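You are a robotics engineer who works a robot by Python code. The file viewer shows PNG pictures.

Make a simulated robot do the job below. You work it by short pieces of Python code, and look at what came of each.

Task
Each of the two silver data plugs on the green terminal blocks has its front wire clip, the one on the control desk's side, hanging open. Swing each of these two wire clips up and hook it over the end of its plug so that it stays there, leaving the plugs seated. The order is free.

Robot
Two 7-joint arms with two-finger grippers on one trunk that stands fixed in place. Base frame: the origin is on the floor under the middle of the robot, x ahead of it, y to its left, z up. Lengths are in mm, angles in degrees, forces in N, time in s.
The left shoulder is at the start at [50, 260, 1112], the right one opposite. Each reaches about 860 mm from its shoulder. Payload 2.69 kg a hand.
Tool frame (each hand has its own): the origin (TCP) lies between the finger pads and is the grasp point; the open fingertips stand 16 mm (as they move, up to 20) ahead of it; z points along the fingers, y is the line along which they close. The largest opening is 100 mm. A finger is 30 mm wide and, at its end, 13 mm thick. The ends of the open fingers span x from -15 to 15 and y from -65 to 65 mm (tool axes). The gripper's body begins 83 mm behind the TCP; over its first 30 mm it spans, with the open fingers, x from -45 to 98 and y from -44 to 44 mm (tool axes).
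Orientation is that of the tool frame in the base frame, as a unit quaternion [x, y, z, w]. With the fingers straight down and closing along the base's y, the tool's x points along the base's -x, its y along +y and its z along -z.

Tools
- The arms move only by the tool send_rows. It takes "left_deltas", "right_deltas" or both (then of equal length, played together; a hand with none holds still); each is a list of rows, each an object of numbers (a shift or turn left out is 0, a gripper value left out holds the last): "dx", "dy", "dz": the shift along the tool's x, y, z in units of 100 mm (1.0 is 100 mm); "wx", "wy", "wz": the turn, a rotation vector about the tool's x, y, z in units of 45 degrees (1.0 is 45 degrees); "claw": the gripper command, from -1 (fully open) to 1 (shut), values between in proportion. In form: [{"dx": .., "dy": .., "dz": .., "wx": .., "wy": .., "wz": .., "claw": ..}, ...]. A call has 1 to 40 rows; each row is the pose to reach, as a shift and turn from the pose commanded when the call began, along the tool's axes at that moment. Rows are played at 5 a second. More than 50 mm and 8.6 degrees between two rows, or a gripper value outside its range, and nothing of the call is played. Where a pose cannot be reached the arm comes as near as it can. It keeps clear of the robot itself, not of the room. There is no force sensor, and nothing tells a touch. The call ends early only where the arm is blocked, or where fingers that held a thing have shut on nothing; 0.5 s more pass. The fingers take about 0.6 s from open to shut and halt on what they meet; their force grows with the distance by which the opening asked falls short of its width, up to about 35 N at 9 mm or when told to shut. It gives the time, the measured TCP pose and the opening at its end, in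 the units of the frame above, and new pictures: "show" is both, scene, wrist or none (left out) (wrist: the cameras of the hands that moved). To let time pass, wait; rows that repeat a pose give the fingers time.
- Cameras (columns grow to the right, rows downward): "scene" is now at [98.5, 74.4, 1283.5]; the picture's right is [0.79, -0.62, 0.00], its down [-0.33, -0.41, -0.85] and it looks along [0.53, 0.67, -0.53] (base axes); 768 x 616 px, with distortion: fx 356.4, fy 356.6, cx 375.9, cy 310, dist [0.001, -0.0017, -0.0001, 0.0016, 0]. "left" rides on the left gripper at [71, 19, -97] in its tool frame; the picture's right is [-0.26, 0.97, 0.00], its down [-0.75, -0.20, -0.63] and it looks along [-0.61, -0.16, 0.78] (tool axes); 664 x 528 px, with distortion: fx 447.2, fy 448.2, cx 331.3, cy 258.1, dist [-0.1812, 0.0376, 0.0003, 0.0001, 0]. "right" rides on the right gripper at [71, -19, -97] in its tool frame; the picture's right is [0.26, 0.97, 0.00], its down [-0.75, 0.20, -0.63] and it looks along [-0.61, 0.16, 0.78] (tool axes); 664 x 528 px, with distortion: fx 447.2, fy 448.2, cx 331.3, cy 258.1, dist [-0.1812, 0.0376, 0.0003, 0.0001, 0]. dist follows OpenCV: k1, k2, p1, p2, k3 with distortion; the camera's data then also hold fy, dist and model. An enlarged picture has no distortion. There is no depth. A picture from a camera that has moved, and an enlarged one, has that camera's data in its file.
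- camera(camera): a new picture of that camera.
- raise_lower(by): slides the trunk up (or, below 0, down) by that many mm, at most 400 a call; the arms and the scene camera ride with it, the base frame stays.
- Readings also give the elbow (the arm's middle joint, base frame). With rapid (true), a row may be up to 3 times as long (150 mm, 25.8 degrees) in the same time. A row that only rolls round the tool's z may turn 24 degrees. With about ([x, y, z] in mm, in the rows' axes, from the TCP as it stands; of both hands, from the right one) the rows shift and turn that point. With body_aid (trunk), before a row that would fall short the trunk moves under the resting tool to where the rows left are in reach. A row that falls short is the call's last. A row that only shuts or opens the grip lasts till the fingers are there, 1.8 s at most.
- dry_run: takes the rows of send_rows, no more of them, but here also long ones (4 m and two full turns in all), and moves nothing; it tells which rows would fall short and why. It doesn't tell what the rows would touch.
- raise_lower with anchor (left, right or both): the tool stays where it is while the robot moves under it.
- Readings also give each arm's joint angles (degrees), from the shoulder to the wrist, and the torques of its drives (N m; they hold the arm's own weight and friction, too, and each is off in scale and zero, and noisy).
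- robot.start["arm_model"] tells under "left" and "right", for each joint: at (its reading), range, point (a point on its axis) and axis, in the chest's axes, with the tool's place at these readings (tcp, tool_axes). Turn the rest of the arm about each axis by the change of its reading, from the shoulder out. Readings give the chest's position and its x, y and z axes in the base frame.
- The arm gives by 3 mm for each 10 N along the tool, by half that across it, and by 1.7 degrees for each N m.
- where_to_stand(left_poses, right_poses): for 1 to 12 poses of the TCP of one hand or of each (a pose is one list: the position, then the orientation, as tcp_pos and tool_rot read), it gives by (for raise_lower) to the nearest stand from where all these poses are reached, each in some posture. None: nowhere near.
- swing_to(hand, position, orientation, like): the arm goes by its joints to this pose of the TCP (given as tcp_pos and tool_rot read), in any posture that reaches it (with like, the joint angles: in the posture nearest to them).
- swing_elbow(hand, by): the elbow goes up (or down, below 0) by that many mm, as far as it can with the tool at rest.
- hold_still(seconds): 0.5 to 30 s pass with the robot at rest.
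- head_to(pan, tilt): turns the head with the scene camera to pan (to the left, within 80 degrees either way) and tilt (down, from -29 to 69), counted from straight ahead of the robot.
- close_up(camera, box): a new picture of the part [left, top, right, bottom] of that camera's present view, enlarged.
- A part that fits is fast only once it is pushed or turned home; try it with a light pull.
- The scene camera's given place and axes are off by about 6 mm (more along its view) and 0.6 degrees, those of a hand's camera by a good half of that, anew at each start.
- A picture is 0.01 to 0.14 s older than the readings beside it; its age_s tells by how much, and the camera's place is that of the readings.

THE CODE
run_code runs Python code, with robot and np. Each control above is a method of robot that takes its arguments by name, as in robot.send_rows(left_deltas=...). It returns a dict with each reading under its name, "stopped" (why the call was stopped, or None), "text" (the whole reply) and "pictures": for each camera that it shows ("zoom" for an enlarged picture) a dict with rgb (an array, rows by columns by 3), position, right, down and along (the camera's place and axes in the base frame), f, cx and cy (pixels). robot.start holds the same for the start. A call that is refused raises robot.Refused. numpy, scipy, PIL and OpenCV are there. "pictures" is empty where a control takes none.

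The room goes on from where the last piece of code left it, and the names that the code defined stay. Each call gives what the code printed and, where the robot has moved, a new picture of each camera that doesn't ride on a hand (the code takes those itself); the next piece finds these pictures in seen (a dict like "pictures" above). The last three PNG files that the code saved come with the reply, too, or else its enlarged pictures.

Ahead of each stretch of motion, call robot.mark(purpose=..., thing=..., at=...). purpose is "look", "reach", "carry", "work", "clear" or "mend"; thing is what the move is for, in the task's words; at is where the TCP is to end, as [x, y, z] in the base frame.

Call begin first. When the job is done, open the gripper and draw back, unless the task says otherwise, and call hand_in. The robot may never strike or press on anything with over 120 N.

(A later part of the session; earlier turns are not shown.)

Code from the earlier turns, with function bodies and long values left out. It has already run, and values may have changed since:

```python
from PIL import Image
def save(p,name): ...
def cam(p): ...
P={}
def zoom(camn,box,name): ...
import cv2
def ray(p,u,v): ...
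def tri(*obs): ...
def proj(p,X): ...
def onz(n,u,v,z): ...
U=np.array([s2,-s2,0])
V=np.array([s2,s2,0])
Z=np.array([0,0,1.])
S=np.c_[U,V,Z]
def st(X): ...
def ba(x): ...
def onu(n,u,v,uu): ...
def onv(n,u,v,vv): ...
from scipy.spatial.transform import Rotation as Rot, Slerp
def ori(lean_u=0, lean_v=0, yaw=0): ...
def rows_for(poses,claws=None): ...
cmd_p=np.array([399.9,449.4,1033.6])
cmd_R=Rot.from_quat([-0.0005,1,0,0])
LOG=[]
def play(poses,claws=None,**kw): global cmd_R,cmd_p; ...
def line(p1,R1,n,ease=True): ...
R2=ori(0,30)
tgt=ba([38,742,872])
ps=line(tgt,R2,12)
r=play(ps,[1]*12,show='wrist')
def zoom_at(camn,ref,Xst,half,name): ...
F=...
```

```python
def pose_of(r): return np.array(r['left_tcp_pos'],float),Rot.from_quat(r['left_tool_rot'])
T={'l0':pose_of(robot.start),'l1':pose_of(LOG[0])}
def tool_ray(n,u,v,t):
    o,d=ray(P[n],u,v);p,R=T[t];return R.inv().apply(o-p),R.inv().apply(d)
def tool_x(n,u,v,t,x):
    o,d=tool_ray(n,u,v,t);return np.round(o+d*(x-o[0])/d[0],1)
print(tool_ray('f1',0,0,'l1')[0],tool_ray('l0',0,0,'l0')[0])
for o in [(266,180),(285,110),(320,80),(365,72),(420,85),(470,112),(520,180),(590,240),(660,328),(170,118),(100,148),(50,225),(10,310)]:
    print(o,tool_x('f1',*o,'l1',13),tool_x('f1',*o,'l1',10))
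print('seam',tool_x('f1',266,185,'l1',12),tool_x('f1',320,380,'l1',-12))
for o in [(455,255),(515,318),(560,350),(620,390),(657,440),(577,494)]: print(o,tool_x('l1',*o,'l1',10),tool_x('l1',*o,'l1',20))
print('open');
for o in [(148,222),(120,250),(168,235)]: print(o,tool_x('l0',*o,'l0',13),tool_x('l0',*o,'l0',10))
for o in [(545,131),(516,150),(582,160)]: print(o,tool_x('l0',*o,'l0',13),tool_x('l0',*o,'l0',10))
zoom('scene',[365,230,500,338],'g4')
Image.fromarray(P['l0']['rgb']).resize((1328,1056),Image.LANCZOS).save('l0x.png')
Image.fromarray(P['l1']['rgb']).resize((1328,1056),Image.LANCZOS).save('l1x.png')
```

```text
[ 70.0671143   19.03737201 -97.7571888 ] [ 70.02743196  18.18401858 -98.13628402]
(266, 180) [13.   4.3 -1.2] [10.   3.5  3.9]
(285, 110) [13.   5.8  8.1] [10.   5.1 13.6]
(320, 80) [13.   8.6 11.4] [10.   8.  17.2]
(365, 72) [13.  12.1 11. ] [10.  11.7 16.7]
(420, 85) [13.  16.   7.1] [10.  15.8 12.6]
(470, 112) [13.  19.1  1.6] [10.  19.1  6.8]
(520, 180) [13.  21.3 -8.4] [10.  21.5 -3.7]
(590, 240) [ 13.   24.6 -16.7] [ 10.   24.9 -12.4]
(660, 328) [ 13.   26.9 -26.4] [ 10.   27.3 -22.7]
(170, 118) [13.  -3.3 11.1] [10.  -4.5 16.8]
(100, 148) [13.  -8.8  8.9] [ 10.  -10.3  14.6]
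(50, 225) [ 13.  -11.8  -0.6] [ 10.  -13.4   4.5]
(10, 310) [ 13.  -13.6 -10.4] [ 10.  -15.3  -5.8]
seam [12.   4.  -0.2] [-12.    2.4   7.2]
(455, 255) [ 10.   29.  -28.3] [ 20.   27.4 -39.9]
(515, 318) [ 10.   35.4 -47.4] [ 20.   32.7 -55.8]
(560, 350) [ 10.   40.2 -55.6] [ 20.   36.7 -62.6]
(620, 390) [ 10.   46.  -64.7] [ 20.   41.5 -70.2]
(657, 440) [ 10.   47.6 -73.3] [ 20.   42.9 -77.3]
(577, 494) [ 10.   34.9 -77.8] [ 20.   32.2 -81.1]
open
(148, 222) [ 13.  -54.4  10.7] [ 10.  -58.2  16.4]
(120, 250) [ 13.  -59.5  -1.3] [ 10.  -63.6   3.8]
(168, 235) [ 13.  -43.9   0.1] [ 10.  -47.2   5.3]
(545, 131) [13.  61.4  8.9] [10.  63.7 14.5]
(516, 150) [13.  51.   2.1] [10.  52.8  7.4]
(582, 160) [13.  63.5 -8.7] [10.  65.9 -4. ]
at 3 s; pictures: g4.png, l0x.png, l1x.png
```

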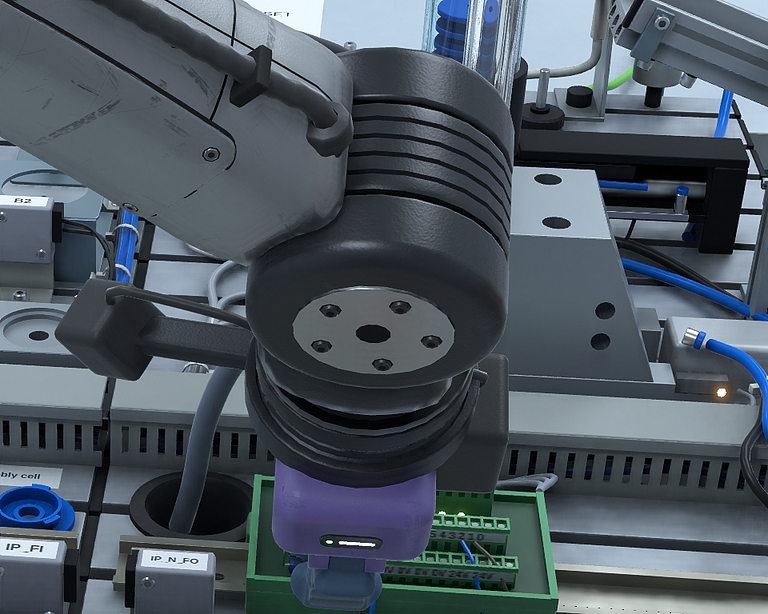

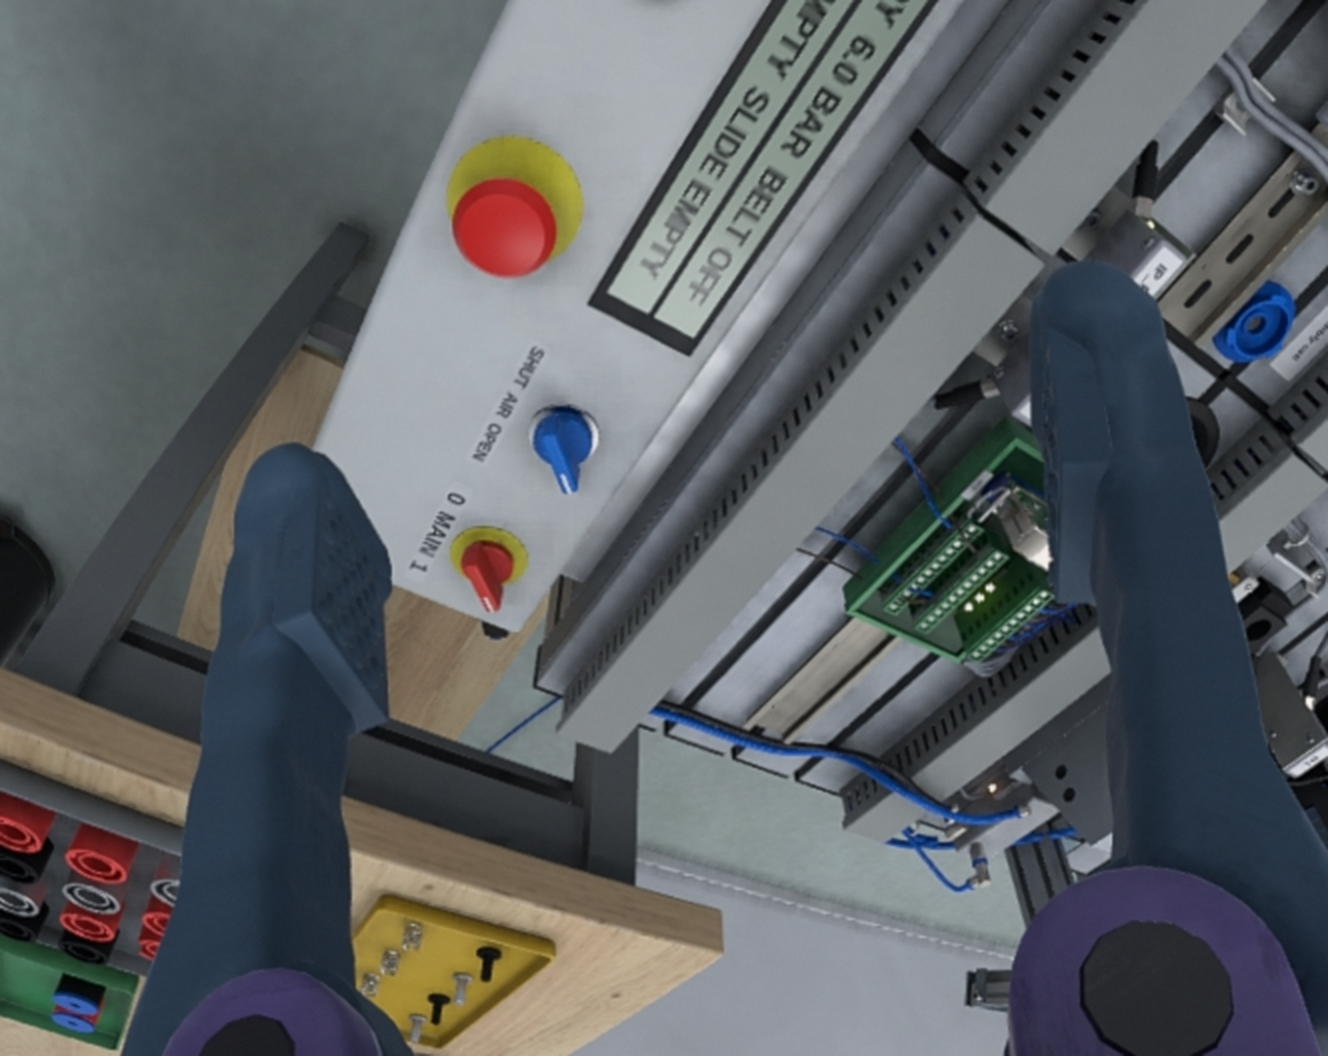

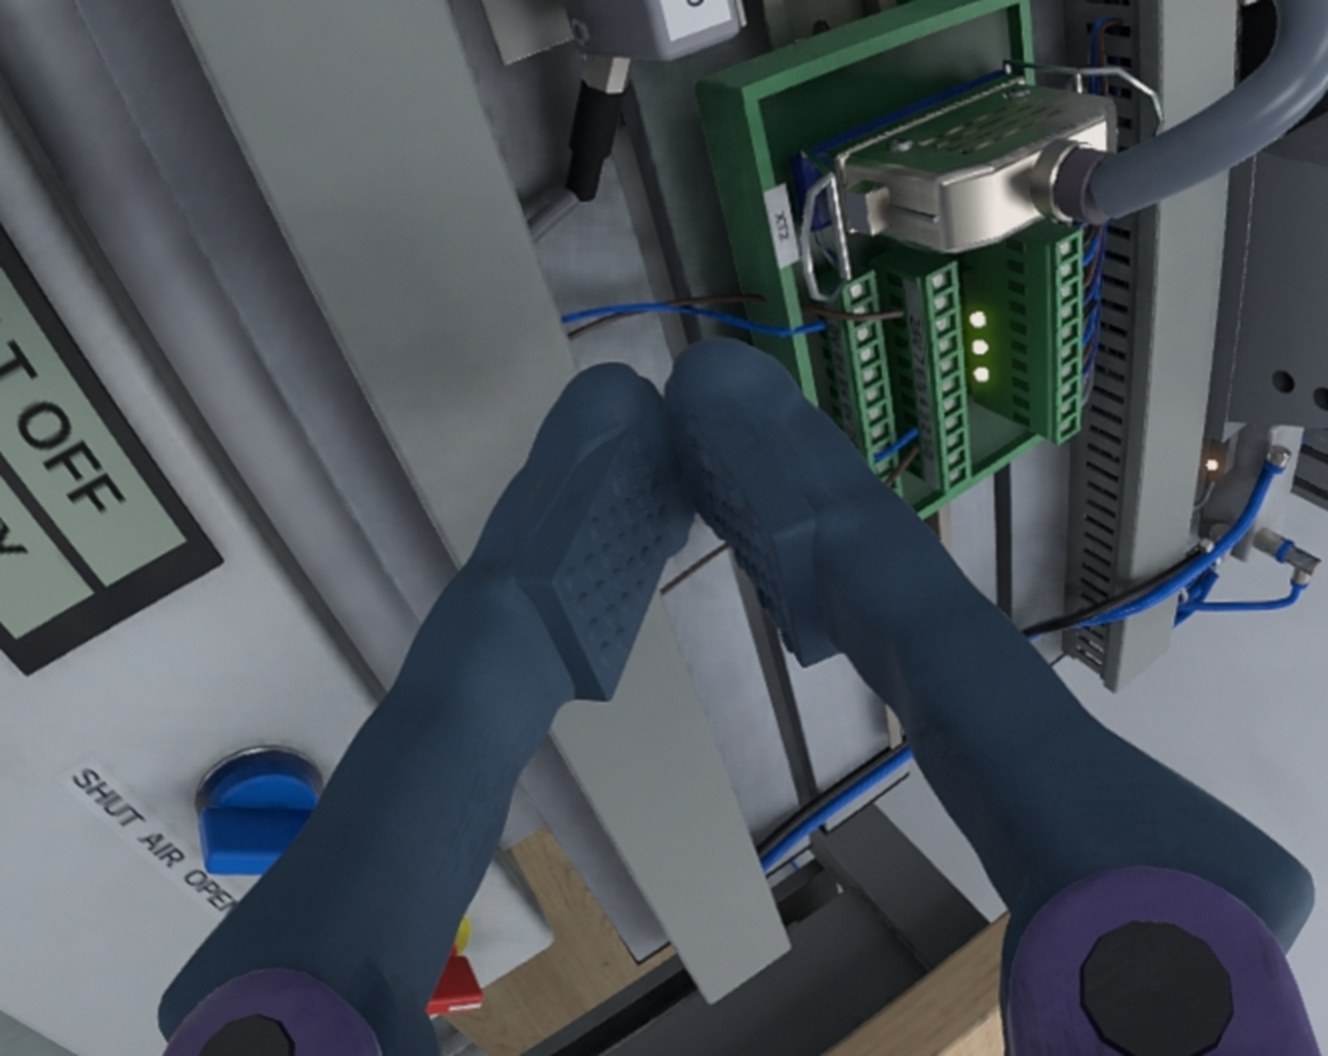

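```python
from scipy.optimize import least_squares
def h(u,v): return ((u+.5)/2-.5,(v+.5)/2-.5)
HP={'l0':'l0','c2':'l0','c3':'l0','l1':'l1','l1z':'l1','f1':'l1','f2':'l1'}
OBS={k:[('b3',*o1),('c3',*o2),('l1z',*o3)] for k,(o1,o2,o3) in F.items() if k not in('shL','shR')}
OBS.update({'dispTR':[('l0',*h(690,355)),('l1',*h(224,562)),('s0',436,388)],'dispBR':[('l0',*h(588,303)),('l1',*h(28,675))],
'led1':[('b2',648,345),('c2',275,442),('l1z',557,481)],'led3':[('b2',739,350),('c2',223,488),('l1',*h(981,374))],
'orange':[('b',730,145),('l0',*h(992,789)),('l1',*h(1212,465))],
'hole':[('b',603,91),('l0',*h(1068,794)),('l1',*h(1283,381))],
'boxFL':[('b2',223,499),('c2',337,95),('l1z',156,78)],
'duct1':[('l0',*h(559,733)),('l1',*h(710,1003))],'duct2':[('l0',*h(610,753)),('l1',*h(791,947))],
'duct3':[('l0',*h(842,826)),('l1',*h(1116,690))],
'rpivL':[('b3',299,163),('f2',140,160)],
})
def corr_ray(n,u,v,x):
    o,d=ray(P[n],u,v)
    if n in HP:
        p,R=T[HP[n]]
        return o+R.apply(x[6:9]),(R*Rot.from_rotvec(np.radians(x[9:12]))*R.inv()).apply(d)
    return o+x[0:3],Rot.from_rotvec(np.radians(x[3:6])).apply(d)
TOBS={'panel':[('g1',494,178,'l0'),('g4',351,542,'l1')],'screw':[('g1',294,203,'l0'),('l0',577.5,494,'l0')]}
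def run_ba():
    keys=list(OBS)
    X0=[tri(*OBS[k])[0] for k in keys]
    def res(z):
        x=z[:12];out=list(x/np.array([5,5,5,.5,.5,.5,2.5,2.5,2.5,.3,.3,.3]))
        pan=z[12:15];scr=z[15:18]
        for i,k in enumerate(keys):
            X=z[18+3*i:21+3*i]
            for n,u,v in OBS[k]:
                o,d=corr_ray(n,u,v,x);w=X-o;rg=w@d;sg=np.hypot(.25,rg*np.hypot(.0007,.7/P[n]['f']))
                out+=list((w-d*rg)/sg)
        for X,obs in ((pan,TOBS['panel']),(scr,TOBS['screw']),(scr*[1,-1,1],[('g1',428,262,'l0')])):
            for n,u,v,t in obs:
                o,d=corr_ray(n,u,v,x);w=T[t][0]+T[t][1].apply(X)-o;out+=list((w-d*(w@d))/.5)
        out.append(pan[0]/.5)
        for u,v,xx in ((266,185,12),(320,380,-12)):
            o,d=corr_ray('f1',u,v,x);p,R=T['l1'];o=R.inv().apply(o-p);d=R.inv().apply(d);out.append((o+d*(xx-o[0])/d[0])[1]/.7)
        return np.array(out)
    s=least_squares(res,np.r_[np.zeros(12),[0,-45,-110],[20,30,-80],np.ravel(X0)],loss='soft_l1')
    print('cost',s.cost,np.round(s.x[:18],2))
    return s.x[:12],{k:s.x[18+3*i:21+3*i] for i,k in enumerate(keys)}
CX,PT=run_ba()
for k in PT: print(k,st(PT[k]))
def tool_xc(n,u,v,xx):
    o,d=corr_ray(n,u,v,CX);p,R=T[HP[n]];o=R.inv().apply(o-p);d=R.inv().apply(d);return np.round(o+d*(xx-o[0])/d[0],1)
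for o in [(266,180),(285,110),(320,80),(365,72),(420,85),(470,112),(520,180),(590,240),(660,328),(170,118),(100,148),(50,225),(10,310)]:
    print(o,tool_xc('f1',*o,13),tool_xc('f1',*o,10))
for o in [(148,222),(120,250),(168,235),(545,131),(516,150),(582,160)]: print(o,tool_xc('l0',*o,13),tool_xc('l0',*o,10))
```

```text
cost 27.6389913852736 [ 5.2400e+00  8.4200e+00  4.1000e-01  6.9000e-01  3.0000e-01 -3.0000e-02
  1.9400e+00 -1.9500e+00  6.0000e-02  1.4000e-01  5.0000e-02 -3.2000e-01
 -3.0000e-02 -4.5210e+01 -1.0345e+02  1.2740e+01  3.2180e+01 -7.8350e+01]
labTL [ 24.5 799.5 823.6]
labTR [ 40.5 799.4 823.7]
pivL [ 18.5 804.5 824.2]
barL [ 18.7 797.1 842. ]
barR [ 38.8 797.  841.8]
apex [ 28.6 782.7 851.7]
lugFL [ 24.5 802.7 843.5]
lugFR [ 32.1 803.  843.4]
lugBL [ 24.9 808.8 842.5]
lugBR [ 32.4 808.8 842.3]
rib [ 28.6 808.4 854.7]
dispTR [ 64.6 668.7 778.4]
dispBR [ 64.2 617.8 779.5]
led1 [ 74.4 844.9 825.8]
led3 [ 90.  845.2 825.5]
orange [ 221.  1000.8  803.5]
hole [160.6 990.1 833.7]
boxFL [  4.3 794.1 824.4]
duct1 [277.2 713.8 826.8]
duct2 [282.7 749.  824.4]
duct3 [276.2 915.4 825.7]
rpivL [ 18.5 861.  824.2]
(266, 180) [13.   1.9  2.1] [10.   1.2  7.2]
(285, 110) [13.   3.5 11.8] [10.   2.8 17.3]
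(320, 80) [13.   6.3 15.3] [10.   5.8 21. ]
(365, 72) [13.   9.9 14.9] [10.   9.5 20.6]
(420, 85) [13.  14.  10.9] [10.  13.8 16.4]
(470, 112) [13.  17.2  5.3] [10.  17.2 10.5]
(520, 180) [13.  19.6 -5.1] [10.  19.7 -0.4]
(590, 240) [ 13.   22.9 -13.6] [10.  23.2 -9.4]
(660, 328) [ 13.   25.4 -23.7] [ 10.   25.8 -19.9]
(170, 118) [13.  -5.9 14.7] [10.  -7.1 20.5]
(100, 148) [ 13.  -11.6  12.5] [ 10.  -13.   18.1]
(50, 225) [ 13.  -14.7   2.6] [ 10.  -16.3   7.7]
(10, 310) [ 13.  -16.5  -7.5] [ 10.  -18.2  -3. ]
(148, 222) [ 13.  -58.3  13.7] [ 10.  -62.1  19.4]
(120, 250) [ 13.  -63.5   1.3] [ 10.  -67.6   6.3]
(168, 235) [ 13.  -47.6   2.9] [ 10.  -50.8   8.1]
(545, 131) [13.  61.2 13.4] [10.  63.5 19.1]
(516, 150) [13.  50.4  6.2] [10.  52.2 11.5]
(582, 160) [13.  63.5 -4.9] [10.  65.9 -0.1]
at 3 s; pictures: none, as the robot has not moved
```

```python
def segs(p,minlen=60):
    g=cv2.cvtColor(p['rgb'],cv2.COLOR_RGB2GRAY)
    L=cv2.createLineSegmentDetector().detect(g)[0].reshape(-1,4)
    out=[]
    for x1,y1,x2,y2 in L:
        l=np.hypot(x2-x1,y2-y1)
        if l<minlen: continue
        if max(x1,x2)<4 or max(y1,y2)<4 or min(x1,x2)>g.shape[1]-5 or min(y1,y2)>g.shape[0]-5: continue
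        a=ray(p,x1,y1)[1];b=ray(p,x2,y2)[1];n=np.cross(a,b);n/=np.linalg.norm(n);m=(a+b)/np.linalg.norm(a+b)
        out.append((n,m,l))
    return out
def tiles(camn,W,H,nx,ny):
    out=[]
    for i in range(nx):
        for j in range(ny):
            out.append(robot.close_up(camera=camn,box=[int(W*i/nx),int(H*j/ny),int(W*(i+1)/nx),int(H*(j+1)/ny)])['pictures']['zoom'])
    return out
TS=tiles('scene',768,616,4,4);TL1=tiles('left',664,528,3,3)
def manh(ss):
    N=np.array([s[0] for s in ss]);M=np.array([s[1] for s in ss]);L=np.array([s[2] for s in ss])
    w=np.zeros(3)
    def E(w):
        R=Rot.from_rotvec(np.radians(w));n=R.apply(N);m=R.apply(M)
        return (n@S)/np.sqrt(1-(m@S)**2)
    for th in (2.5,1.5,.8,.5,.4):
        e=E(w);k=np.argmin(abs(e),1);ok=abs(e[np.arange(len(k)),k])<np.radians(th)
        s=least_squares(lambda w:(E(w)[np.arange(len(k)),k]*L/.3)[ok],w,loss='cauchy');w=s.x
    C=np.linalg.inv(s.jac.T@s.jac)
    print(np.round(w,3),np.round(np.sqrt(np.diag(C)),3),ok.sum(),len(ok),np.bincount(k[ok]))
    return w
ws=manh(sum([segs(t) for t in TS],[]))
w1=manh(sum([segs(t) for t in TL1],[]))
w0=manh(segs(P['l0'],25)+segs(P['c2']))
print(T['l1'][1].inv().apply(w1),T['l0'][1].inv().apply(w0))
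save(TL1[3],'t3.png');save(TL1[6],'t6.png');save(TL1[7],'t7.png')
```

```text
[-0.019  0.254  0.15 ] [0.01  0.011 0.011] 287 469 [152  79  56]
[-0.121  0.021  0.205] [0.029 0.025 0.015] 142 221 [91 46  5]
[-0.001  0.037  0.285] [0.071 0.051 0.043] 111 203 [72 26 13]
[ 0.10074924  0.04149012 -0.21322256] [ 0.0004597   0.03657798 -0.28484403]
at 3 s; pictures: t3.png, t6.png, t7.png
```

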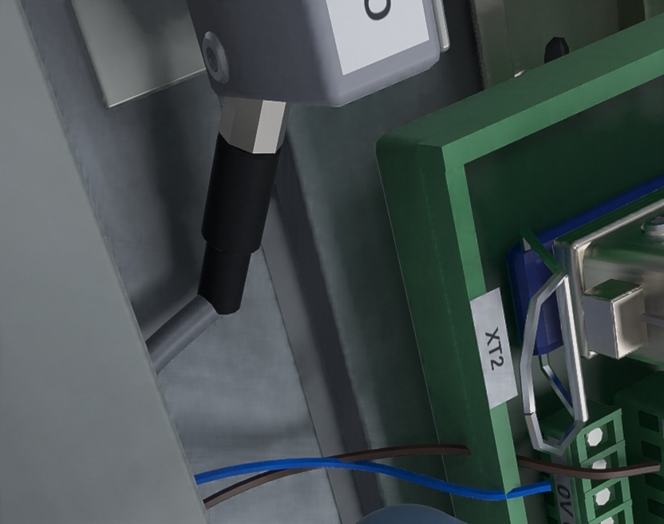

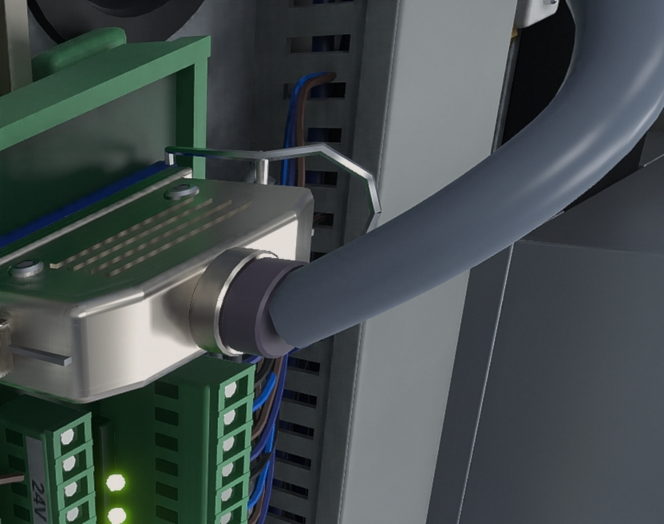

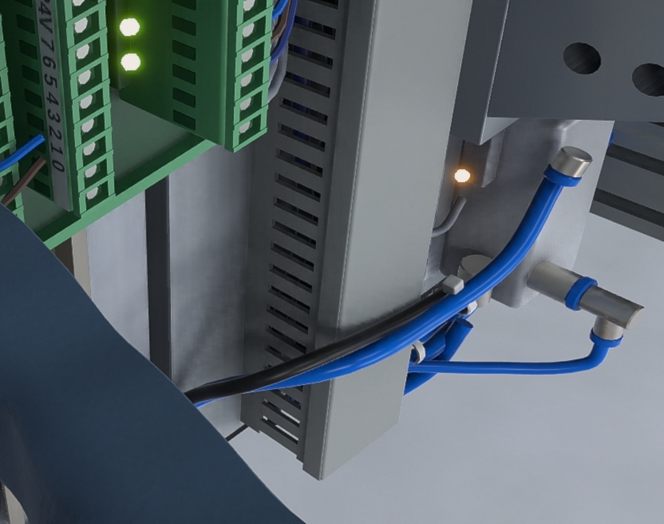

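```python
def run_ba(verbose=False,use_scene=True,use_tool=True):
    keys=[k for k in OBS if len([o for o in OBS[k] if use_scene or o[0] in HP])>=2]
    X0=[tri(*OBS[k])[0] for k in keys]
    mu=np.r_[0,0,0,ws,0,0,0,.08,.04,-.23]
    def res(z,pr=False):
        x=z[:12];out=list((x-mu)/np.array([5,5,5,.08,.08,.15,2.5,2.5,2.5,.1,.1,.15]))
        pan=z[12:15];scr=z[15:18]
        for i,k in enumerate(keys):
            X=z[18+3*i:21+3*i];ee=[]
            for n,u,v in OBS[k]:
                if not(use_scene or n in HP): continue
                o,d=corr_ray(n,u,v,x);w=X-o;rg=w@d;sg=np.hypot(.25,rg*np.hypot(.0007,.7/P[n]['f']))
                out+=list((w-d*rg)/sg);ee.append((n,round(float(np.linalg.norm(w-d*rg)),1)))
            if pr: print(k,st(X),ee)
        if use_tool:
          for X,obs in ((pan,TOBS['panel']),(scr,TOBS['screw']),(scr*[1,-1,1],[('g1',428,262,'l0')])):
            for n,u,v,t in obs:
                o,d=corr_ray(n,u,v,x);w=T[t][0]+T[t][1].apply(X)-o;out+=list((w-d*(w@d))/.7)
                if pr: print(n,np.round(w-d*(w@d),1))
        out.append(pan[0]/.5)
        out+=list((pan-[0,-45,-105])/20)+list((scr-[15,30,-80])/20)
        for u,v,xx in ((266,185,5),(320,380,-12)):
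            o,d=corr_ray('f1',u,v,x);p,R=T['l1'];o=R.inv().apply(o-p);d=R.inv().apply(d);out.append((o+d*(xx-o[0])/d[0])[1]/.7)
        return np.array(out)
    s=least_squares(res,np.r_[mu,[0,-45,-110],[20,30,-80],np.ravel(X0)],loss='soft_l1')
    print('cost',s.cost,np.round(s.x[:18],2).tolist())
    C=np.linalg.inv(s.jac.T@s.jac);i=18+3*keys.index('apex');print('apex',st(s.x[i:i+3]),'sd',np.sqrt(np.diag(S.T@C[i:i+3,i:i+3]@S)))
    if verbose: res(s.x,True)
    return s.x[:12],{k:s.x[18+3*i:21+3*i] for i,k in enumerate(keys)}
P['t7']=TL1[7];HP['t7']='l1'
OBS['orange'][2]=('t7',462,175);OBS['hole'][2]=('t7',582,58);OBS['duct3'][1]=('t7',321,480);OBS['led3'][2]=('t7',131,62)
run_ba(False,False)
run_ba(False,True,False)
CX,PT=run_ba(True)
```

```text
cost 11.478499618132105 [8.33, 12.77, 3.33, 0.01, 0.25, 0.17, 1.23, -1.73, 0.16, 0.11, 0.06, -0.22, -0.07, -44.34, -103.87, 13.27, 31.87, -78.7]
apex [ 28.3 781.6 853.6] sd [2.01748751 2.37743172 3.70117108]
cost 26.185644452817513 [5.99, 11.47, 5.44, 0.0, 0.26, 0.11, 1.11, -2.11, 1.38, 0.11, 0.03, -0.27, -0.0, -45.0, -105.0, 15.0, 30.0, -80.0]
apex [ 29.3 783.  850.8] sd [1.77960443 1.43685689 2.77254328]
cost 27.31283241399487 [9.52, 14.96, 2.13, 0.02, 0.24, 0.12, 1.15, -1.96, 0.7, 0.13, 0.06, -0.25, 0.0, -43.81, -103.59, 13.29, 31.65, -78.46]
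apex [ 29.1 782.6 851.6] sd [0.94612626 1.09782995 1.68395688]
labTL [ 25.2 799.7 823.2] [('b3', 0.1), ('c3', 0.1), ('l1z', 0.0)]
labTR [ 41.1 799.4 823.5] [('b3', 0.1), ('c3', 0.1), ('l1z', 0.1)]
pivL [ 19.3 804.8 823.6] [('b3', 0.3), ('c3', 0.0), ('l1z', 0.1)]
barL [ 19.4 797.2 841.6] [('b3', 0.4), ('c3', 0.5), ('l1z', 0.1)]
barR [ 39.3 796.9 841.7] [('b3', 0.2), ('c3', 0.2), ('l1z', 0.1)]
apex [ 29.1 782.6 851.6] [('b3', 0.4), ('c3', 0.1), ('l1z', 0.1)]
lugFL [ 25.1 802.8 843.2] [('b3', 0.1), ('c3', 0.1), ('l1z', 0.0)]
lugFR [ 32.6 803.  843.2] [('b3', 0.0), ('c3', 0.0), ('l1z', 0.0)]
lugBL [ 25.5 808.8 842.1] [('b3', 0.2), ('c3', 0.1), ('l1z', 0.0)]
lugBR [ 32.9 808.8 842. ] [('b3', 0.1), ('c3', 0.1), ('l1z', 0.1)]
rib [ 29.1 808.2 854.5] [('b3', 0.1), ('c3', 0.1), ('l1z', 0.1)]
dispTR [ 64.8 669.1 778.5] [('l0', 0.9), ('l1', 0.1), ('s0', 2.8)]
dispBR [ 64.6 618.1 779. ] [('l0', 0.5), ('l1', 0.2)]
led1 [ 74.8 844.6 825.8] [('b2', 0.4), ('c2', 0.2), ('l1z', 0.1)]
led3 [ 90.2 844.6 825.9] [('b2', 0.4), ('c2', 0.2), ('t7', 0.0)]
orange [220.1 998.9 804.1] [('b', 0.1), ('l0', 0.7), ('t7', 0.1)]
hole [159.4 986.4 834.8] [('b', 0.4), ('l0', 12.0), ('t7', 0.2)]
boxFL [  5.2 794.6 823.6] [('b2', 0.1), ('c2', 0.3), ('l1z', 0.1)]
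duct1 [277.9 713.9 826. ] [('l0', 0.2), ('l1', 0.1)]
duct2 [283.4 749.  823.6] [('l0', 0.5), ('l1', 0.2)]
duct3 [272.9 911.6 828.3] [('l0', 2.8), ('t7', 0.3)]
rpivL [ 19.4 861.7 823.2] [('b3', 0.3), ('f2', 0.1)]
g1 [ 0.1 -0.1 -0. ]
g4 [-0.   0.1  0.1]
g1 [ 0.2 -0.1  0. ]
l0 [0.1 0.1 0.3]
g1 [-0.2  0.  -0.3]
at 3 s; pictures: none, as the robot has not moved
```

```python
def cu(n,u,v,uu):
    o,d=corr_ray(n,u,v,CX);return st(o+d*(uu-o@U)/(d@U))
print('rear',cu('f2',140,160,19.4),cu('f2',312,170,19.4),cu('f2',416,159,19.4),cu('f2',517,275,29.3))
del OBS['hole'];del OBS['duct3']
tgt=ba([29,758,853])
robot.mark(purpose='reach',thing='front wire clip of the right data plug (XT2)',at=[float(x) for x in tgt])
r=play(line(tgt,R2,4),show='wrist')
def reg(r,name):
    P[name]=r['pictures']['left'];save(P[name],name+'.png');T[name]=pose_of(r);HP[name]=name
def zl(ref,Xst,half,name):
    zoom_at('left',ref,Xst,half,name);HP[name]=ref
reg(r,'l2');zl('l2',[27,797,838],70,'l2z')
```

```text
rear [ 19.4 861.6 823.2] [ 19.4 861.  842.7] [ 19.4 864.4 850.1] [ 29.3 867.6 858.2]
stopped None t 4.2 cmd [ 29. 758. 853.] meas [ 27.7 758.6 852.4] roterr [-0.01  0.01 -0.05] w 0.0
 q [-55.7, 127.3, 23.8, 92.6, 74.7, -47.2, 0.3] tau [13.87, 5.93, 6.38, -1.66, -0.57, -0.09, -0.12] elbow [-198.6  530.7 1210.7] chest [0.1, 0.1, 1112.2]
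at 4 s; pictures: scene, l2.png, l2z.png
```

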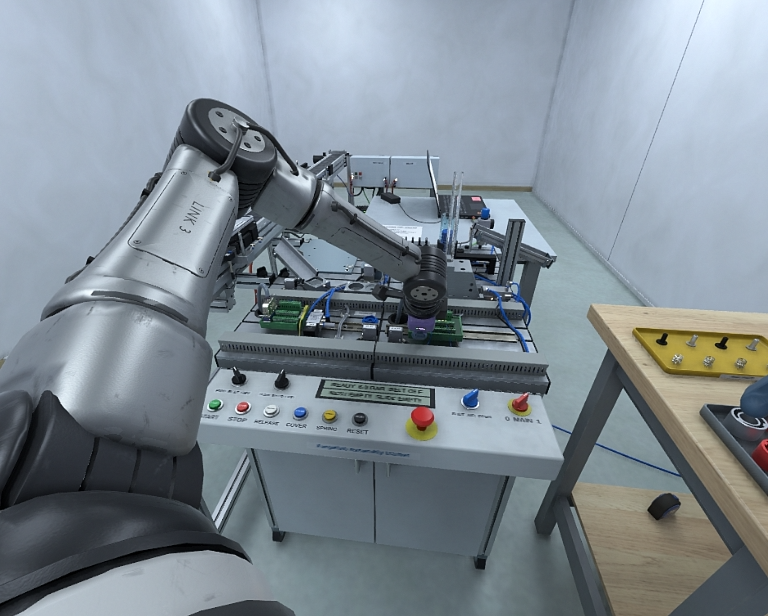

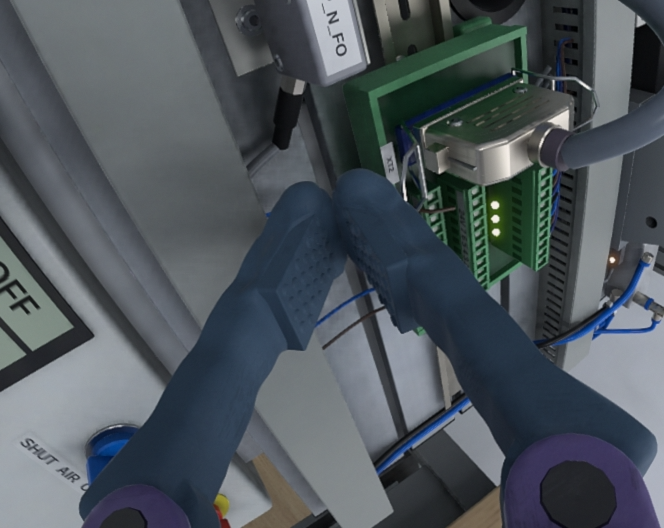

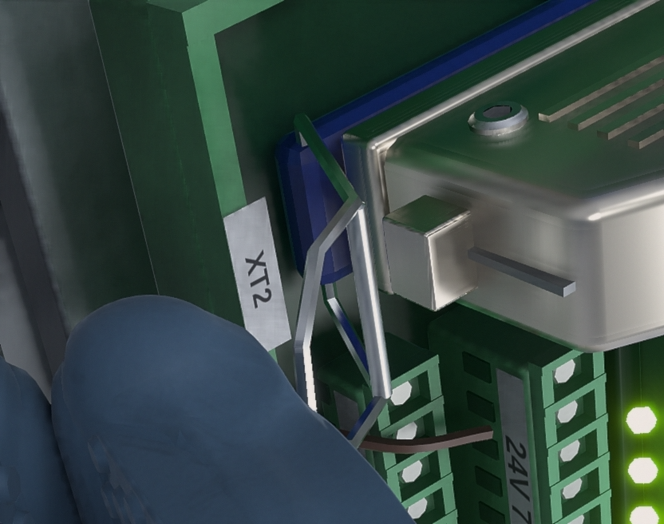

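```python
def projc(n,X):
    p=dict(P[n])
    if n in HP:
        pp,R=T[HP[n]];Q=R*Rot.from_rotvec(np.radians(CX[9:12]))*R.inv();p['position']=np.array(p['position'])+R.apply(CX[6:9])
    else:
        Q=Rot.from_rotvec(np.radians(CX[3:6]));p['position']=np.array(p['position'])+CX[:3]
    for k in('right','down','along'):p[k]=Q.apply(np.array(p[k]))
    return proj(p,X)
new={'labTL':(265,197),'labTR':(292,339),'pivL':(301,118),'barL':(357,203),'barR':(381,398),'lugFL':(426,234),'lugFR':(435,311),'lugBL':(470,210),'lugBR':(475,287),'rib':(569,289),'led1':(641,420)}
for k,o in new.items():
    print(k,o,np.round(projc('l2z',PT[k])[0]));OBS[k].append(('l2z',*o))
print(projc('l2z',PT['apex']))
OBS['orange'].append(('l2',612,260));OBS['dispTR'].append(('l2',95,337));OBS['duct2'].append(('l2',393,513))
CX,PT=run_ba(True)
```

```text
labTL (265, 197) [270. 212.]
labTR (292, 339) [296. 354.]
pivL (301, 118) [305. 135.]
barL (357, 203) [362. 219.]
barR (381, 398) [388. 413.]
lugFL (426, 234) [432. 256.]
lugFR (435, 311) [442. 328.]
lugBL (470, 210) [477. 227.]
lugBR (475, 287) [483. 299.]
rib (569, 289) [575. 307.]
led1 (641, 420) [646. 431.]
[[314.01866798 431.26248667]]
cost 38.22743912202852 [3.85, 6.49, 6.76, 0.01, 0.24, 0.19, 2.61, -1.16, -1.22, 0.43, 0.09, -0.4, -0.26, -45.79, -104.93, 13.12, 32.7, -79.28]
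apex [ 30.6 785.8 847.4] sd [1.27559655 1.18112954 2.04126109]
labTL [ 26.5 803.6 817.3] [('b3', 0.3), ('c3', 0.4), ('l1z', 0.1), ('l2z', 0.5)]
labTR [ 42.9 803.2 818.1] [('b3', 0.2), ('c3', 0.3), ('l1z', 0.3), ('l2z', 0.3)]
pivL [ 20.6 809.4 817.1] [('b3', 0.8), ('c3', 0.4), ('l1z', 0.1), ('l2z', 0.5)]
barL [ 20.8 801.5 836.1] [('b3', 0.2), ('c3', 0.6), ('l1z', 0.0), ('l2z', 0.2)]
barR [ 41.1 800.5 837. ] [('b3', 0.2), ('c3', 0.4), ('l1z', 0.3), ('l2z', 0.3)]
apex [ 30.6 785.8 847.4] [('b3', 0.6), ('c3', 0.3), ('l1z', 0.2)]
lugFL [ 26.9 807.9 837. ] [('b3', 0.6), ('c3', 0.3), ('l1z', 0.3), ('l2z', 0.4)]
lugFR [ 34.4 807.3 837.9] [('b3', 0.2), ('c3', 0.1), ('l1z', 0.4), ('l2z', 0.3)]
lugBL [ 27.2 813.9 836.3] [('b3', 0.3), ('c3', 0.3), ('l1z', 0.3), ('l2z', 0.3)]
lugBR [ 34.6 812.9 837.1] [('b3', 0.1), ('c3', 0.1), ('l1z', 0.3), ('l2z', 0.2)]
rib [ 30.9 813.2 849.4] [('b3', 0.4), ('c3', 0.5), ('l1z', 0.4), ('l2z', 0.1)]
dispTR [ 65.1 667.5 777.6] [('l0', 1.1), ('l1', 0.4), ('s0', 4.5), ('l2', 0.6)]
dispBR [ 64.1 616.7 780.7] [('l0', 0.3), ('l1', 0.1)]
led1 [ 77.4 849.5 821. ] [('b2', 0.2), ('c2', 0.7), ('l1z', 0.5), ('l2z', 0.1)]
led3 [ 92.8 848.8 821.8] [('b2', 0.4), ('c2', 0.7), ('t7', 0.4)]
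orange [ 225.1 1006.5  799.7] [('b', 0.8), ('l0', 1.0), ('t7', 0.7), ('l2', 0.3)]
boxFL [  5.8 797.9 818.4] [('b2', 0.3), ('c2', 0.6), ('l1z', 0.4)]
duct1 [278.2 713.7 827.6] [('l0', 0.2), ('l1', 0.1)]
duct2 [282.4 748.4 825.7] [('l0', 0.3), ('l1', 0.7), ('l2', 0.5)]
rpivL [ 20.8 869.7 816.2] [('b3', 0.2), ('f2', 0.0)]
g1 [ 0.4 -0.5 -0.2]
g4 [-0.8  1.5  0.6]
g1 [0.1 0.1 0.4]
l0 [-0.  -0.1 -0.1]
g1 [-0.1 -0.  -0.2]
at 4 s; pictures: none, as the robot has not moved
```

```python
for n,c_ in (('l1',[38,742,872]),('l2',[29,758,853])):
    print(n,R2.inv().apply(np.array(P[n]['position'])-ba(c_)),T[n][1].inv().apply(np.array(P[n]['position'])-T[n][0]))
DV={}
def corr_ray(n,u,v,x,dv=None):
    dv=DV if dv is None else dv
    o,d=ray(P[n],u,v)
    if n in HP:
        p,R=T[HP[n]]
        return o+R.apply(x[6:9])+dv.get(HP[n],0),(R*Rot.from_rotvec(np.radians(x[9:12]))*R.inv()).apply(d)
    return o+x[0:3],Rot.from_rotvec(np.radians(x[3:6])).apply(d)
def run_ba(verbose=False,key='apex'):
    keys=list(OBS);views=list(T)
    X0=[PT[k] if k in PT else tri(*OBS[k])[0] for k in keys]
    mu=np.r_[0,0,0,ws,0,0,0,.08,.04,-.23];n0=18+3*len(keys)
    al=np.array(P['s0']['along'])
    def res(z,pr=False):
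        x=z[:12];xx=x-mu;xx[:3]-=.5*al*(al@xx[:3]);out=list(xx/np.array([4,4,4,.08,.08,.15,2.5,2.5,2.5,.1,.1,.15]))
        pan=z[12:15];scr=z[15:18];dv={v:z[n0+3*j:n0+3*j+3] for j,v in enumerate(views)};out+=list(z[n0:]/.5)
        for i,k in enumerate(keys):
            X=z[18+3*i:21+3*i];ee=[]
            for n,u,v in OBS[k]:
                o,d=corr_ray(n,u,v,x,dv);w=X-o;rg=w@d;sg=np.hypot(.2,rg*np.hypot(.0007,.7/P[n]['f']))
                out+=list((w-d*rg)/sg);ee.append((n,round(float(np.linalg.norm(w-d*rg)),1)))
            if pr: print(k,st(X),ee)
        for X,obs in ((pan,TOBS['panel']),(scr,TOBS['screw']),(scr*[1,-1,1],[('g1',428,262,'l0')])):
            for n,u,v,t in obs:
                o,d=corr_ray(n,u,v,x,dv);w=T[t][0]+T[t][1].apply(X)-o;out+=list((w-d*(w@d))/.8)
        out.append(pan[0]/.5)
        for u,v,xx in ((266,185,5),(320,380,-12)):
            o,d=corr_ray('f1',u,v,x,dv);p,R=T['l1'];o=R.inv().apply(o-p);d=R.inv().apply(d);out.append((o+d*(xx-o[0])/d[0])[1]/.8)
        return np.array(out)
    s=least_squares(res,np.r_[CX,[0,-45,-104],[13,32,-79],np.ravel(X0),np.zeros(3*len(views))],loss='soft_l1',f_scale=2,max_nfev=25)
    print('cost',s.cost,np.round(s.x[:18],2).tolist(),np.round(s.x[n0:],2))
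    C=np.linalg.inv(s.jac.T@s.jac);i=18+3*keys.index(key);print(key,st(s.x[i:i+3]),'sd',np.sqrt(np.diag(S.T@C[i:i+3,i:i+3]@S)))
    if verbose: res(s.x,True)
    return s.x[:12],{k:s.x[18+3*i:21+3*i] for i,k in enumerate(keys)},{v:s.x[n0+3*j:n0+3*j+3] for j,v in enumerate(views)}
OBS['dispTR']=[o for o in OBS['dispTR'] if o[0]!='s0']
CX,PT,DV=run_ba(True)
```

```text
l1 [ 70.52691193  19.15860134 -97.59609702] [ 70.0671143   19.03737201 -97.7571888 ]
l2 [ 72.13351365  19.50923539 -97.39365836] [ 70.84498752  19.22535383 -98.22577825]
cost 16.0325171447497 [9.77, 14.07, 1.34, 0.02, 0.22, 0.18, 1.09, -1.64, 1.31, 0.1, 0.05, -0.24, -0.09, -44.28, -102.79, 12.95, 31.98, -77.53] [-0.22  0.1  -0.01 -0.4   0.29 -0.39  0.45 -0.56  0.25]
apex [ 29.3 783.9 849.8] sd [0.96184643 1.17784684 1.88958337]
labTL [ 25.4 801.2 821.1] [('b3', 0.0), ('c3', 0.1), ('l1z', 0.1), ('l2z', 0.0)]
labTR [ 41.4 801.  821.4] [('b3', 0.1), ('c3', 0.1), ('l1z', 0.2), ('l2z', 0.1)]
pivL [ 19.5 806.6 821.1] [('b3', 0.4), ('c3', 0.0), ('l1z', 0.1), ('l2z', 0.1)]
barL [ 19.6 798.7 839.8] [('b3', 0.4), ('c3', 0.4), ('l1z', 0.2), ('l2z', 0.1)]
barR [ 39.5 798.1 840. ] [('b3', 0.2), ('c3', 0.3), ('l1z', 0.1), ('l2z', 0.1)]
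apex [ 29.3 783.9 849.8] [('b3', 0.4), ('c3', 0.1), ('l1z', 0.1)]
lugFL [ 25.6 805.  840.5] [('b3', 0.4), ('c3', 0.2), ('l1z', 0.1), ('l2z', 0.2)]
lugFR [ 32.9 804.5 841.2] [('b3', 0.1), ('c3', 0.0), ('l1z', 0.1), ('l2z', 0.1)]
lugBL [ 25.8 810.5 840. ] [('b3', 0.2), ('c3', 0.1), ('l1z', 0.1), ('l2z', 0.1)]
lugBR [ 33.  809.8 840.6] [('b3', 0.1), ('c3', 0.1), ('l1z', 0.2), ('l2z', 0.1)]
rib [ 29.4 809.9 852.6] [('b3', 0.2), ('c3', 0.2), ('l1z', 0.1), ('l2z', 0.0)]
dispTR [ 64.3 669.6 778. ] [('l0', 0.9), ('l1', 0.1), ('l2', 0.2)]
dispBR [ 64.4 618.5 777.8] [('l0', 0.5), ('l1', 0.2)]
led1 [ 75.1 845.9 824.2] [('b2', 0.3), ('c2', 0.3), ('l1z', 0.1), ('l2z', 0.0)]
led3 [ 90.5 845.9 824.3] [('b2', 0.3), ('c2', 0.2), ('t7', 0.1)]
orange [ 220.4 1000.   803. ] [('b', 0.2), ('l0', 0.6), ('t7', 0.3), ('l2', 0.4)]
boxFL [  5.2 796.  821.5] [('b2', 0.0), ('c2', 0.3), ('l1z', 0.1)]
duct1 [277.9 714.3 825.1] [('l0', 0.1), ('l1', 0.1)]
duct2 [281.2 748.7 824.2] [('l0', 0.6), ('l1', 0.8), ('l2', 0.6)]
rpivL [ 19.6 863.9 821. ] [('b3', 0.2), ('f2', 0.0)]
at 4 s; pictures: none, as the robot has not moved
```

```python
path=[[29,761,852.5],[29,764,852.5],[29,767,854],[29,770,855.5],[29,772.5,856.6],[29,775,857.4],[29,777,858]]
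robot.mark(purpose='work',thing='front wire clip of the right data plug (XT2)',at=[float(x) for x in ba(path[-1])])
r=play([(ba(x),R2) for x in path],show='wrist')
reg(r,'l3');zl('l3',[27,803,838],70,'l3z')
```

```text
stopped None t 5.9 cmd [ 29. 777. 858.] meas [ 28.6 777.5 858.3] roterr [ 0.04 -0.09 -0.08] w 0.0
 q [-56.9, 127.9, 24.7, 88.2, 78.2, -46.3, -4.4] tau [14.17, 5.84, 6.44, -2.08, -0.4, -0.11, -0.21] elbow [-198.2  529.  1213.1] chest [0.1, 0.2, 1112.2]
at 6 s; pictures: scene, l3.png, l3z.png
```

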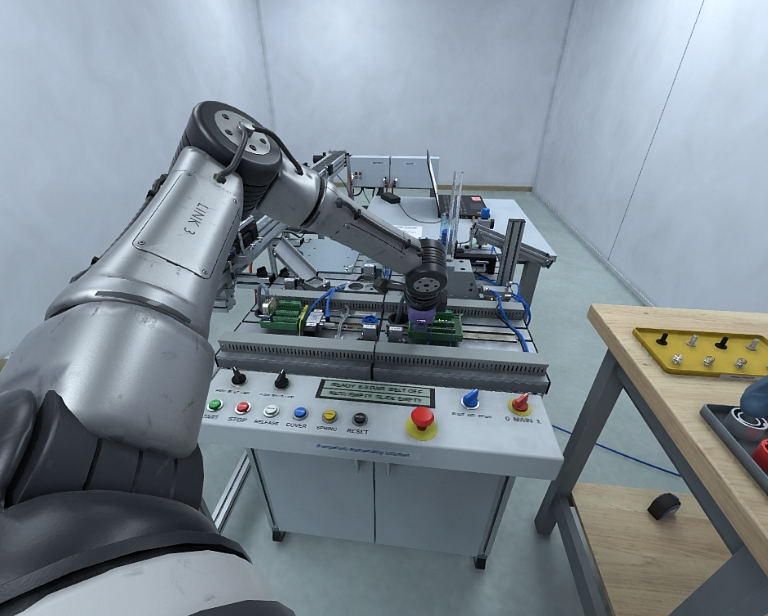

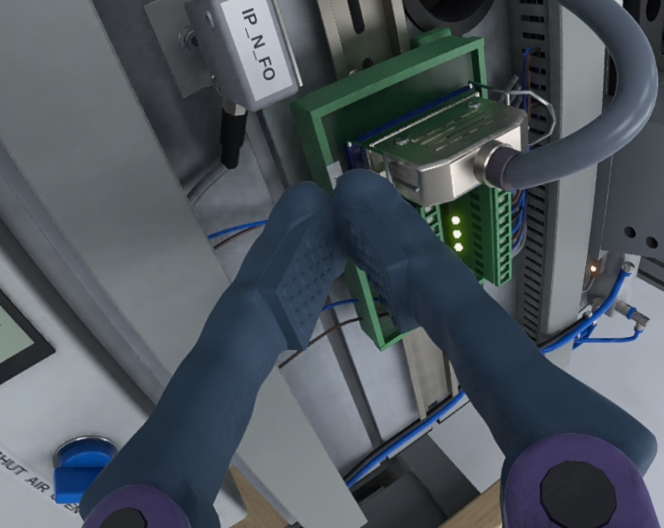

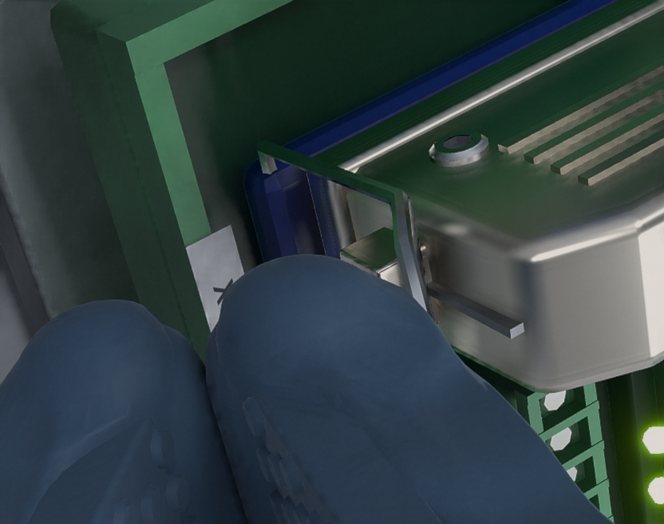

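```python
def ang(n,piv,bar,uu):
    a=cu(n,*piv,uu);b=cu(n,*bar,uu);d=b-a;print(n,a,b,'r',round(np.hypot(d[1],d[2]),1),'angle toward desk',round(np.degrees(np.arctan2(-d[1],d[2])),1))
ang('l2z',(301,118),(357,203),19.5)
ang('l3z',(264,147),(398,195),19.5)
print('lugFL',cu('l3z',378,270,25.6),'lugBL bottom',cu('l3z',385,227,25.6),'rib',cu('l3z',517,330,29.4))
zl('l3',[25,806,838],30,'l3zz')
zl('l3',[25,863,840],45,'l3r')
```

```text
l2z [ 19.5 806.8 821.1] [ 19.5 798.6 840. ] r 20.6 angle toward desk 23.5
l3z [ 19.5 806.1 821.4] [ 19.5 807.8 840.7] r 19.4 angle toward desk -5.0
lugFL [ 25.6 804.9 839.9] lugBL bottom [ 25.6 809.7 834.1] rib [ 29.4 809.6 852.3]
at 6 s; pictures: l3zz.png, l3r.png
```

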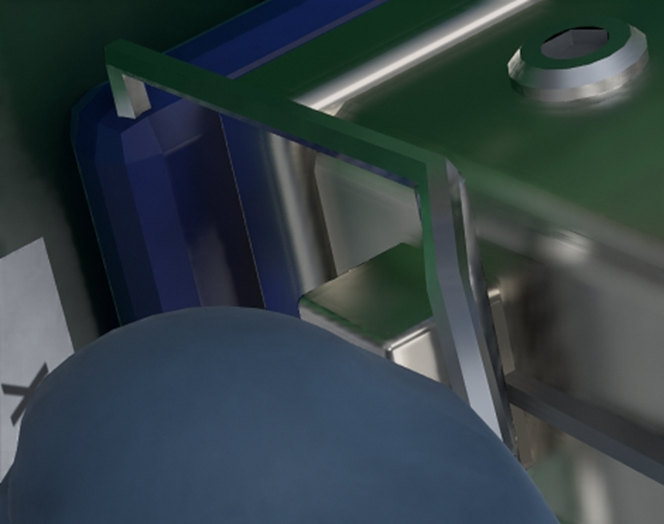

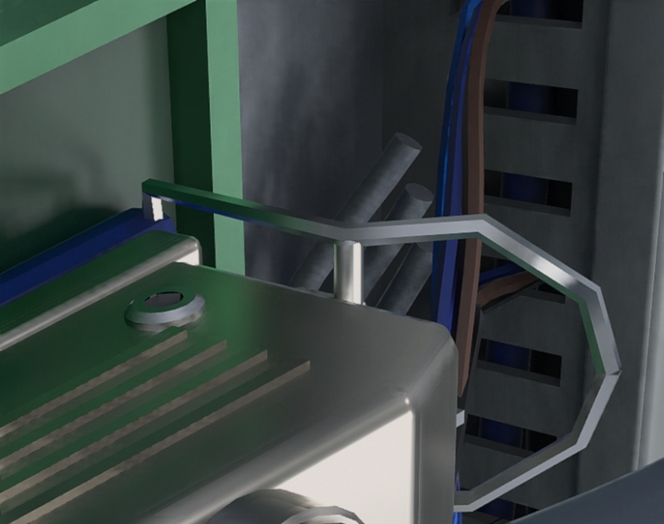

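```python
ang('l3r',(147,185),(346,233),19.5);ang('l3zz',(116,50),(436,170),19.5)
print(cu('l3r',484,222,19.5),cu('l3r',615,372,29.5))
def cz(n,u,v,z):
    o,d=corr_ray(n,u,v,CX);return st(o+d*(z-o[2])/d[2])
def cv(n,u,v,vv):
    o,d=corr_ray(n,u,v,CX);return st(o+d*(vv-o@V)/(d@V))
print('XT2 label',cz('b3',326,401,821.2),cz('b3',439,407,821.2),'piv',cz('b3',288,374,821.2),cz('b3',426,381,821.2))
print('XT1 label',cz('a3',334,427,821.2),cz('a3',438,433,821.2),'piv',cz('a3',308,403,821.2),cz('a3',436,412,821.2))
pl=cz('a3',308,403,821.5);pr=cz('a3',436,412,821.5);uc=(pl[0]+pr[0])/2
ang('a3',(308,403),(265,345),pl[0]);ang('a3',(436,412),(390,352),pr[0])
print('apex',cu('a3',262,357,uc),'shL',cu('a3',238,356,pl[0]))
for nm,o in [('rail top near',(105,470)),('rail top mid',(345,275)),('rail bottom',(150,580)),('pallet corner',(378,236)),('guide plate',(280,350)),('bracket',(420,312)),('fitting',(458,252)),('hang',(366,450))]:
    print(nm,[cz('g3',*o,z).tolist() for z in (800,850,900,950,1000)])
zoom('scene',[190,230,310,326],'g5')
```

```text
l3r [ 19.5 863.  820.8] [ 19.5 861.6 840.9] r 20.1 angle toward desk 4.0
l3zz [ 19.5 806.3 820.7] [ 19.5 807.7 840.9] r 20.2 angle toward desk -4.0
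[ 19.5 866.3 848.1] [ 29.5 869.4 856.3]
XT2 label [ 25.3 801.  821.2] [ 41.5 801.4 821.2] piv [ 19.7 807.1 821.2] [ 39.5 807.7 821.2]
XT1 label [-334.7  801.   821.2] [-318.5  801.2  821.2] piv [-341.2  806.8  821.2] [-321.   806.7  821.2]
a3 [-340.9  806.3  821.5] [-340.9  797.2  837.8] r 18.7 angle toward desk 29.2
a3 [-320.7  806.2  821.6] [-320.7  795.5  839.2] r 20.6 angle toward desk 31.3
apex [-330.8  776.9  849.5] shL [-340.9  788.8  841.3]
rail top near [[-675.1, 803.6, 800.0], [-604.0, 735.1, 850.0], [-533.0, 666.5, 900.0], [-461.9, 598.0, 950.0], [-390.8, 529.5, 1000.0]]
rail top mid [[-685.3, 1262.5, 800.0], [-613.2, 1146.7, 850.0], [-541.1, 1030.8, 900.0], [-469.0, 914.9, 950.0], [-396.8, 799.1, 1000.0]]
rail bottom [[-534.5, 666.0, 800.0], [-477.9, 611.6, 850.0], [-421.4, 557.3, 900.0], [-364.8, 503.0, 950.0], [-308.2, 448.6, 1000.0]]
pallet corner [[-709.6, 1404.6, 800.0], [-635.0, 1274.1, 850.0], [-560.4, 1143.6, 900.0], [-485.7, 1013.1, 950.0], [-411.1, 882.6, 1000.0]]
guide plate [[-650.5, 1048.8, 800.0], [-582.0, 955.0, 850.0], [-513.5, 861.2, 900.0], [-444.9, 767.4, 950.0], [-376.4, 673.6, 1000.0]]
bracket [[-540.3, 1163.3, 800.0], [-483.1, 1057.7, 850.0], [-426.0, 952.1, 900.0], [-368.8, 846.5, 950.0], [-311.6, 740.8, 1000.0]]
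fitting [[-572.9, 1357.5, 800.0], [-512.3, 1231.8, 850.0], [-451.8, 1106.2, 900.0], [-391.3, 980.5, 950.0], [-330.8, 854.9, 1000.0]]
hang [[-458.6, 862.8, 800.0], [-409.9, 788.2, 850.0], [-361.1, 713.5, 900.0], [-312.4, 638.9, 950.0], [-263.7, 564.3, 1000.0]]
at 6 s; pictures: g5.png
```

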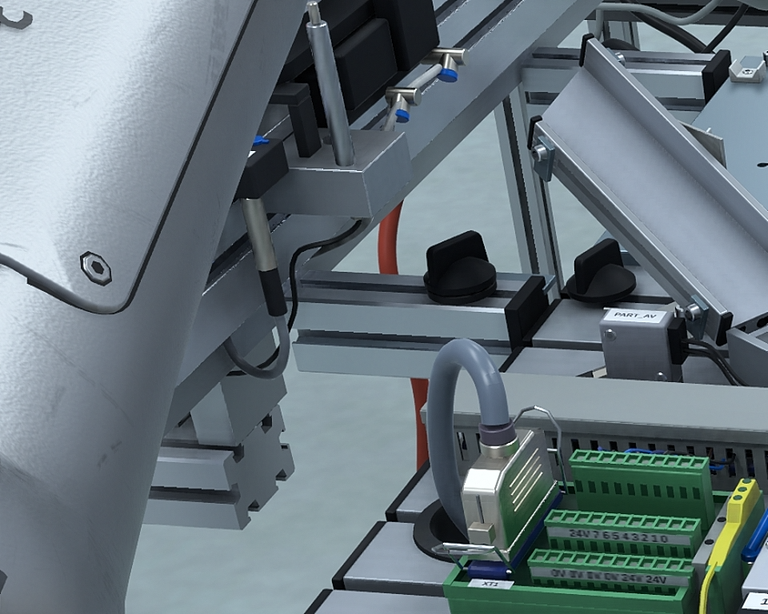

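```python
o,d1=corr_ray('g3',332,209,CX);o,d2=corr_ray('g3',376,205,CX);a_=np.arccos(d1@d2);print(a_,[st(o+(d1+d2)/2*D/a_) for D in (36,38,40)])
bt=cz('g5',716,343,815);print('slide',bt,cv('g5',533,150,bt[1]))
R1=Rot.from_rotvec(V*np.radians(22))*R2
print(np.round(S.T@R1.as_matrix(),2))
for x in ([98,44,-83],[98,-10,-83],[98,44,-130],[-15,-10,18],[-15,10,18],[15,10,18]): print(x,st(ba([-331,777,858])+R1.apply(x)))
from scipy.interpolate import CubicSpline
def bez(C,t):
    C=np.array(C,float)
    while len(C)>1: C=C[:-1]*(1-t)+C[1:]*t
    return C[0]
back=[(ba(x),R2) for x in ([29,773,858],[27,764,862],[22,754,869])]
print(robot.dry_run(left_deltas=rows_for(back+[(ba([-150,735,890]),Rot.from_rotvec(V*np.radians(11))*R2),(ba([-331,752,851]),R1),(ba([-331,779,858]),R1)]))['text'])
```

```text
0.03722212701574971 [array([-457.6,  935.7, 1005.4]), array([-483.8,  980. ,  989.8]), array([-510. , 1024.2,  974.3])]
slide [-304.8 1004.7  815. ] [-375.  1004.7  903.6]
[[-0.93  0.19 -0.32]
 [-0.    0.87  0.5 ]
 [ 0.37  0.46 -0.8 ]]
[98, 44, -83] [-386.7  773.6  981.8]
[98, -10, -83] [-396.8  726.8  956.7]
[98, 44, -130] [-371.4  750.1 1019.5]
[-15, -10, 18] [-324.8  777.3  833.3]
[-15, 10, 18] [-321.1  794.7  842.6]
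[15, 10, 18] [-348.9  794.7  853.8]
every row is in reach
at 6 s; pictures: scene
```

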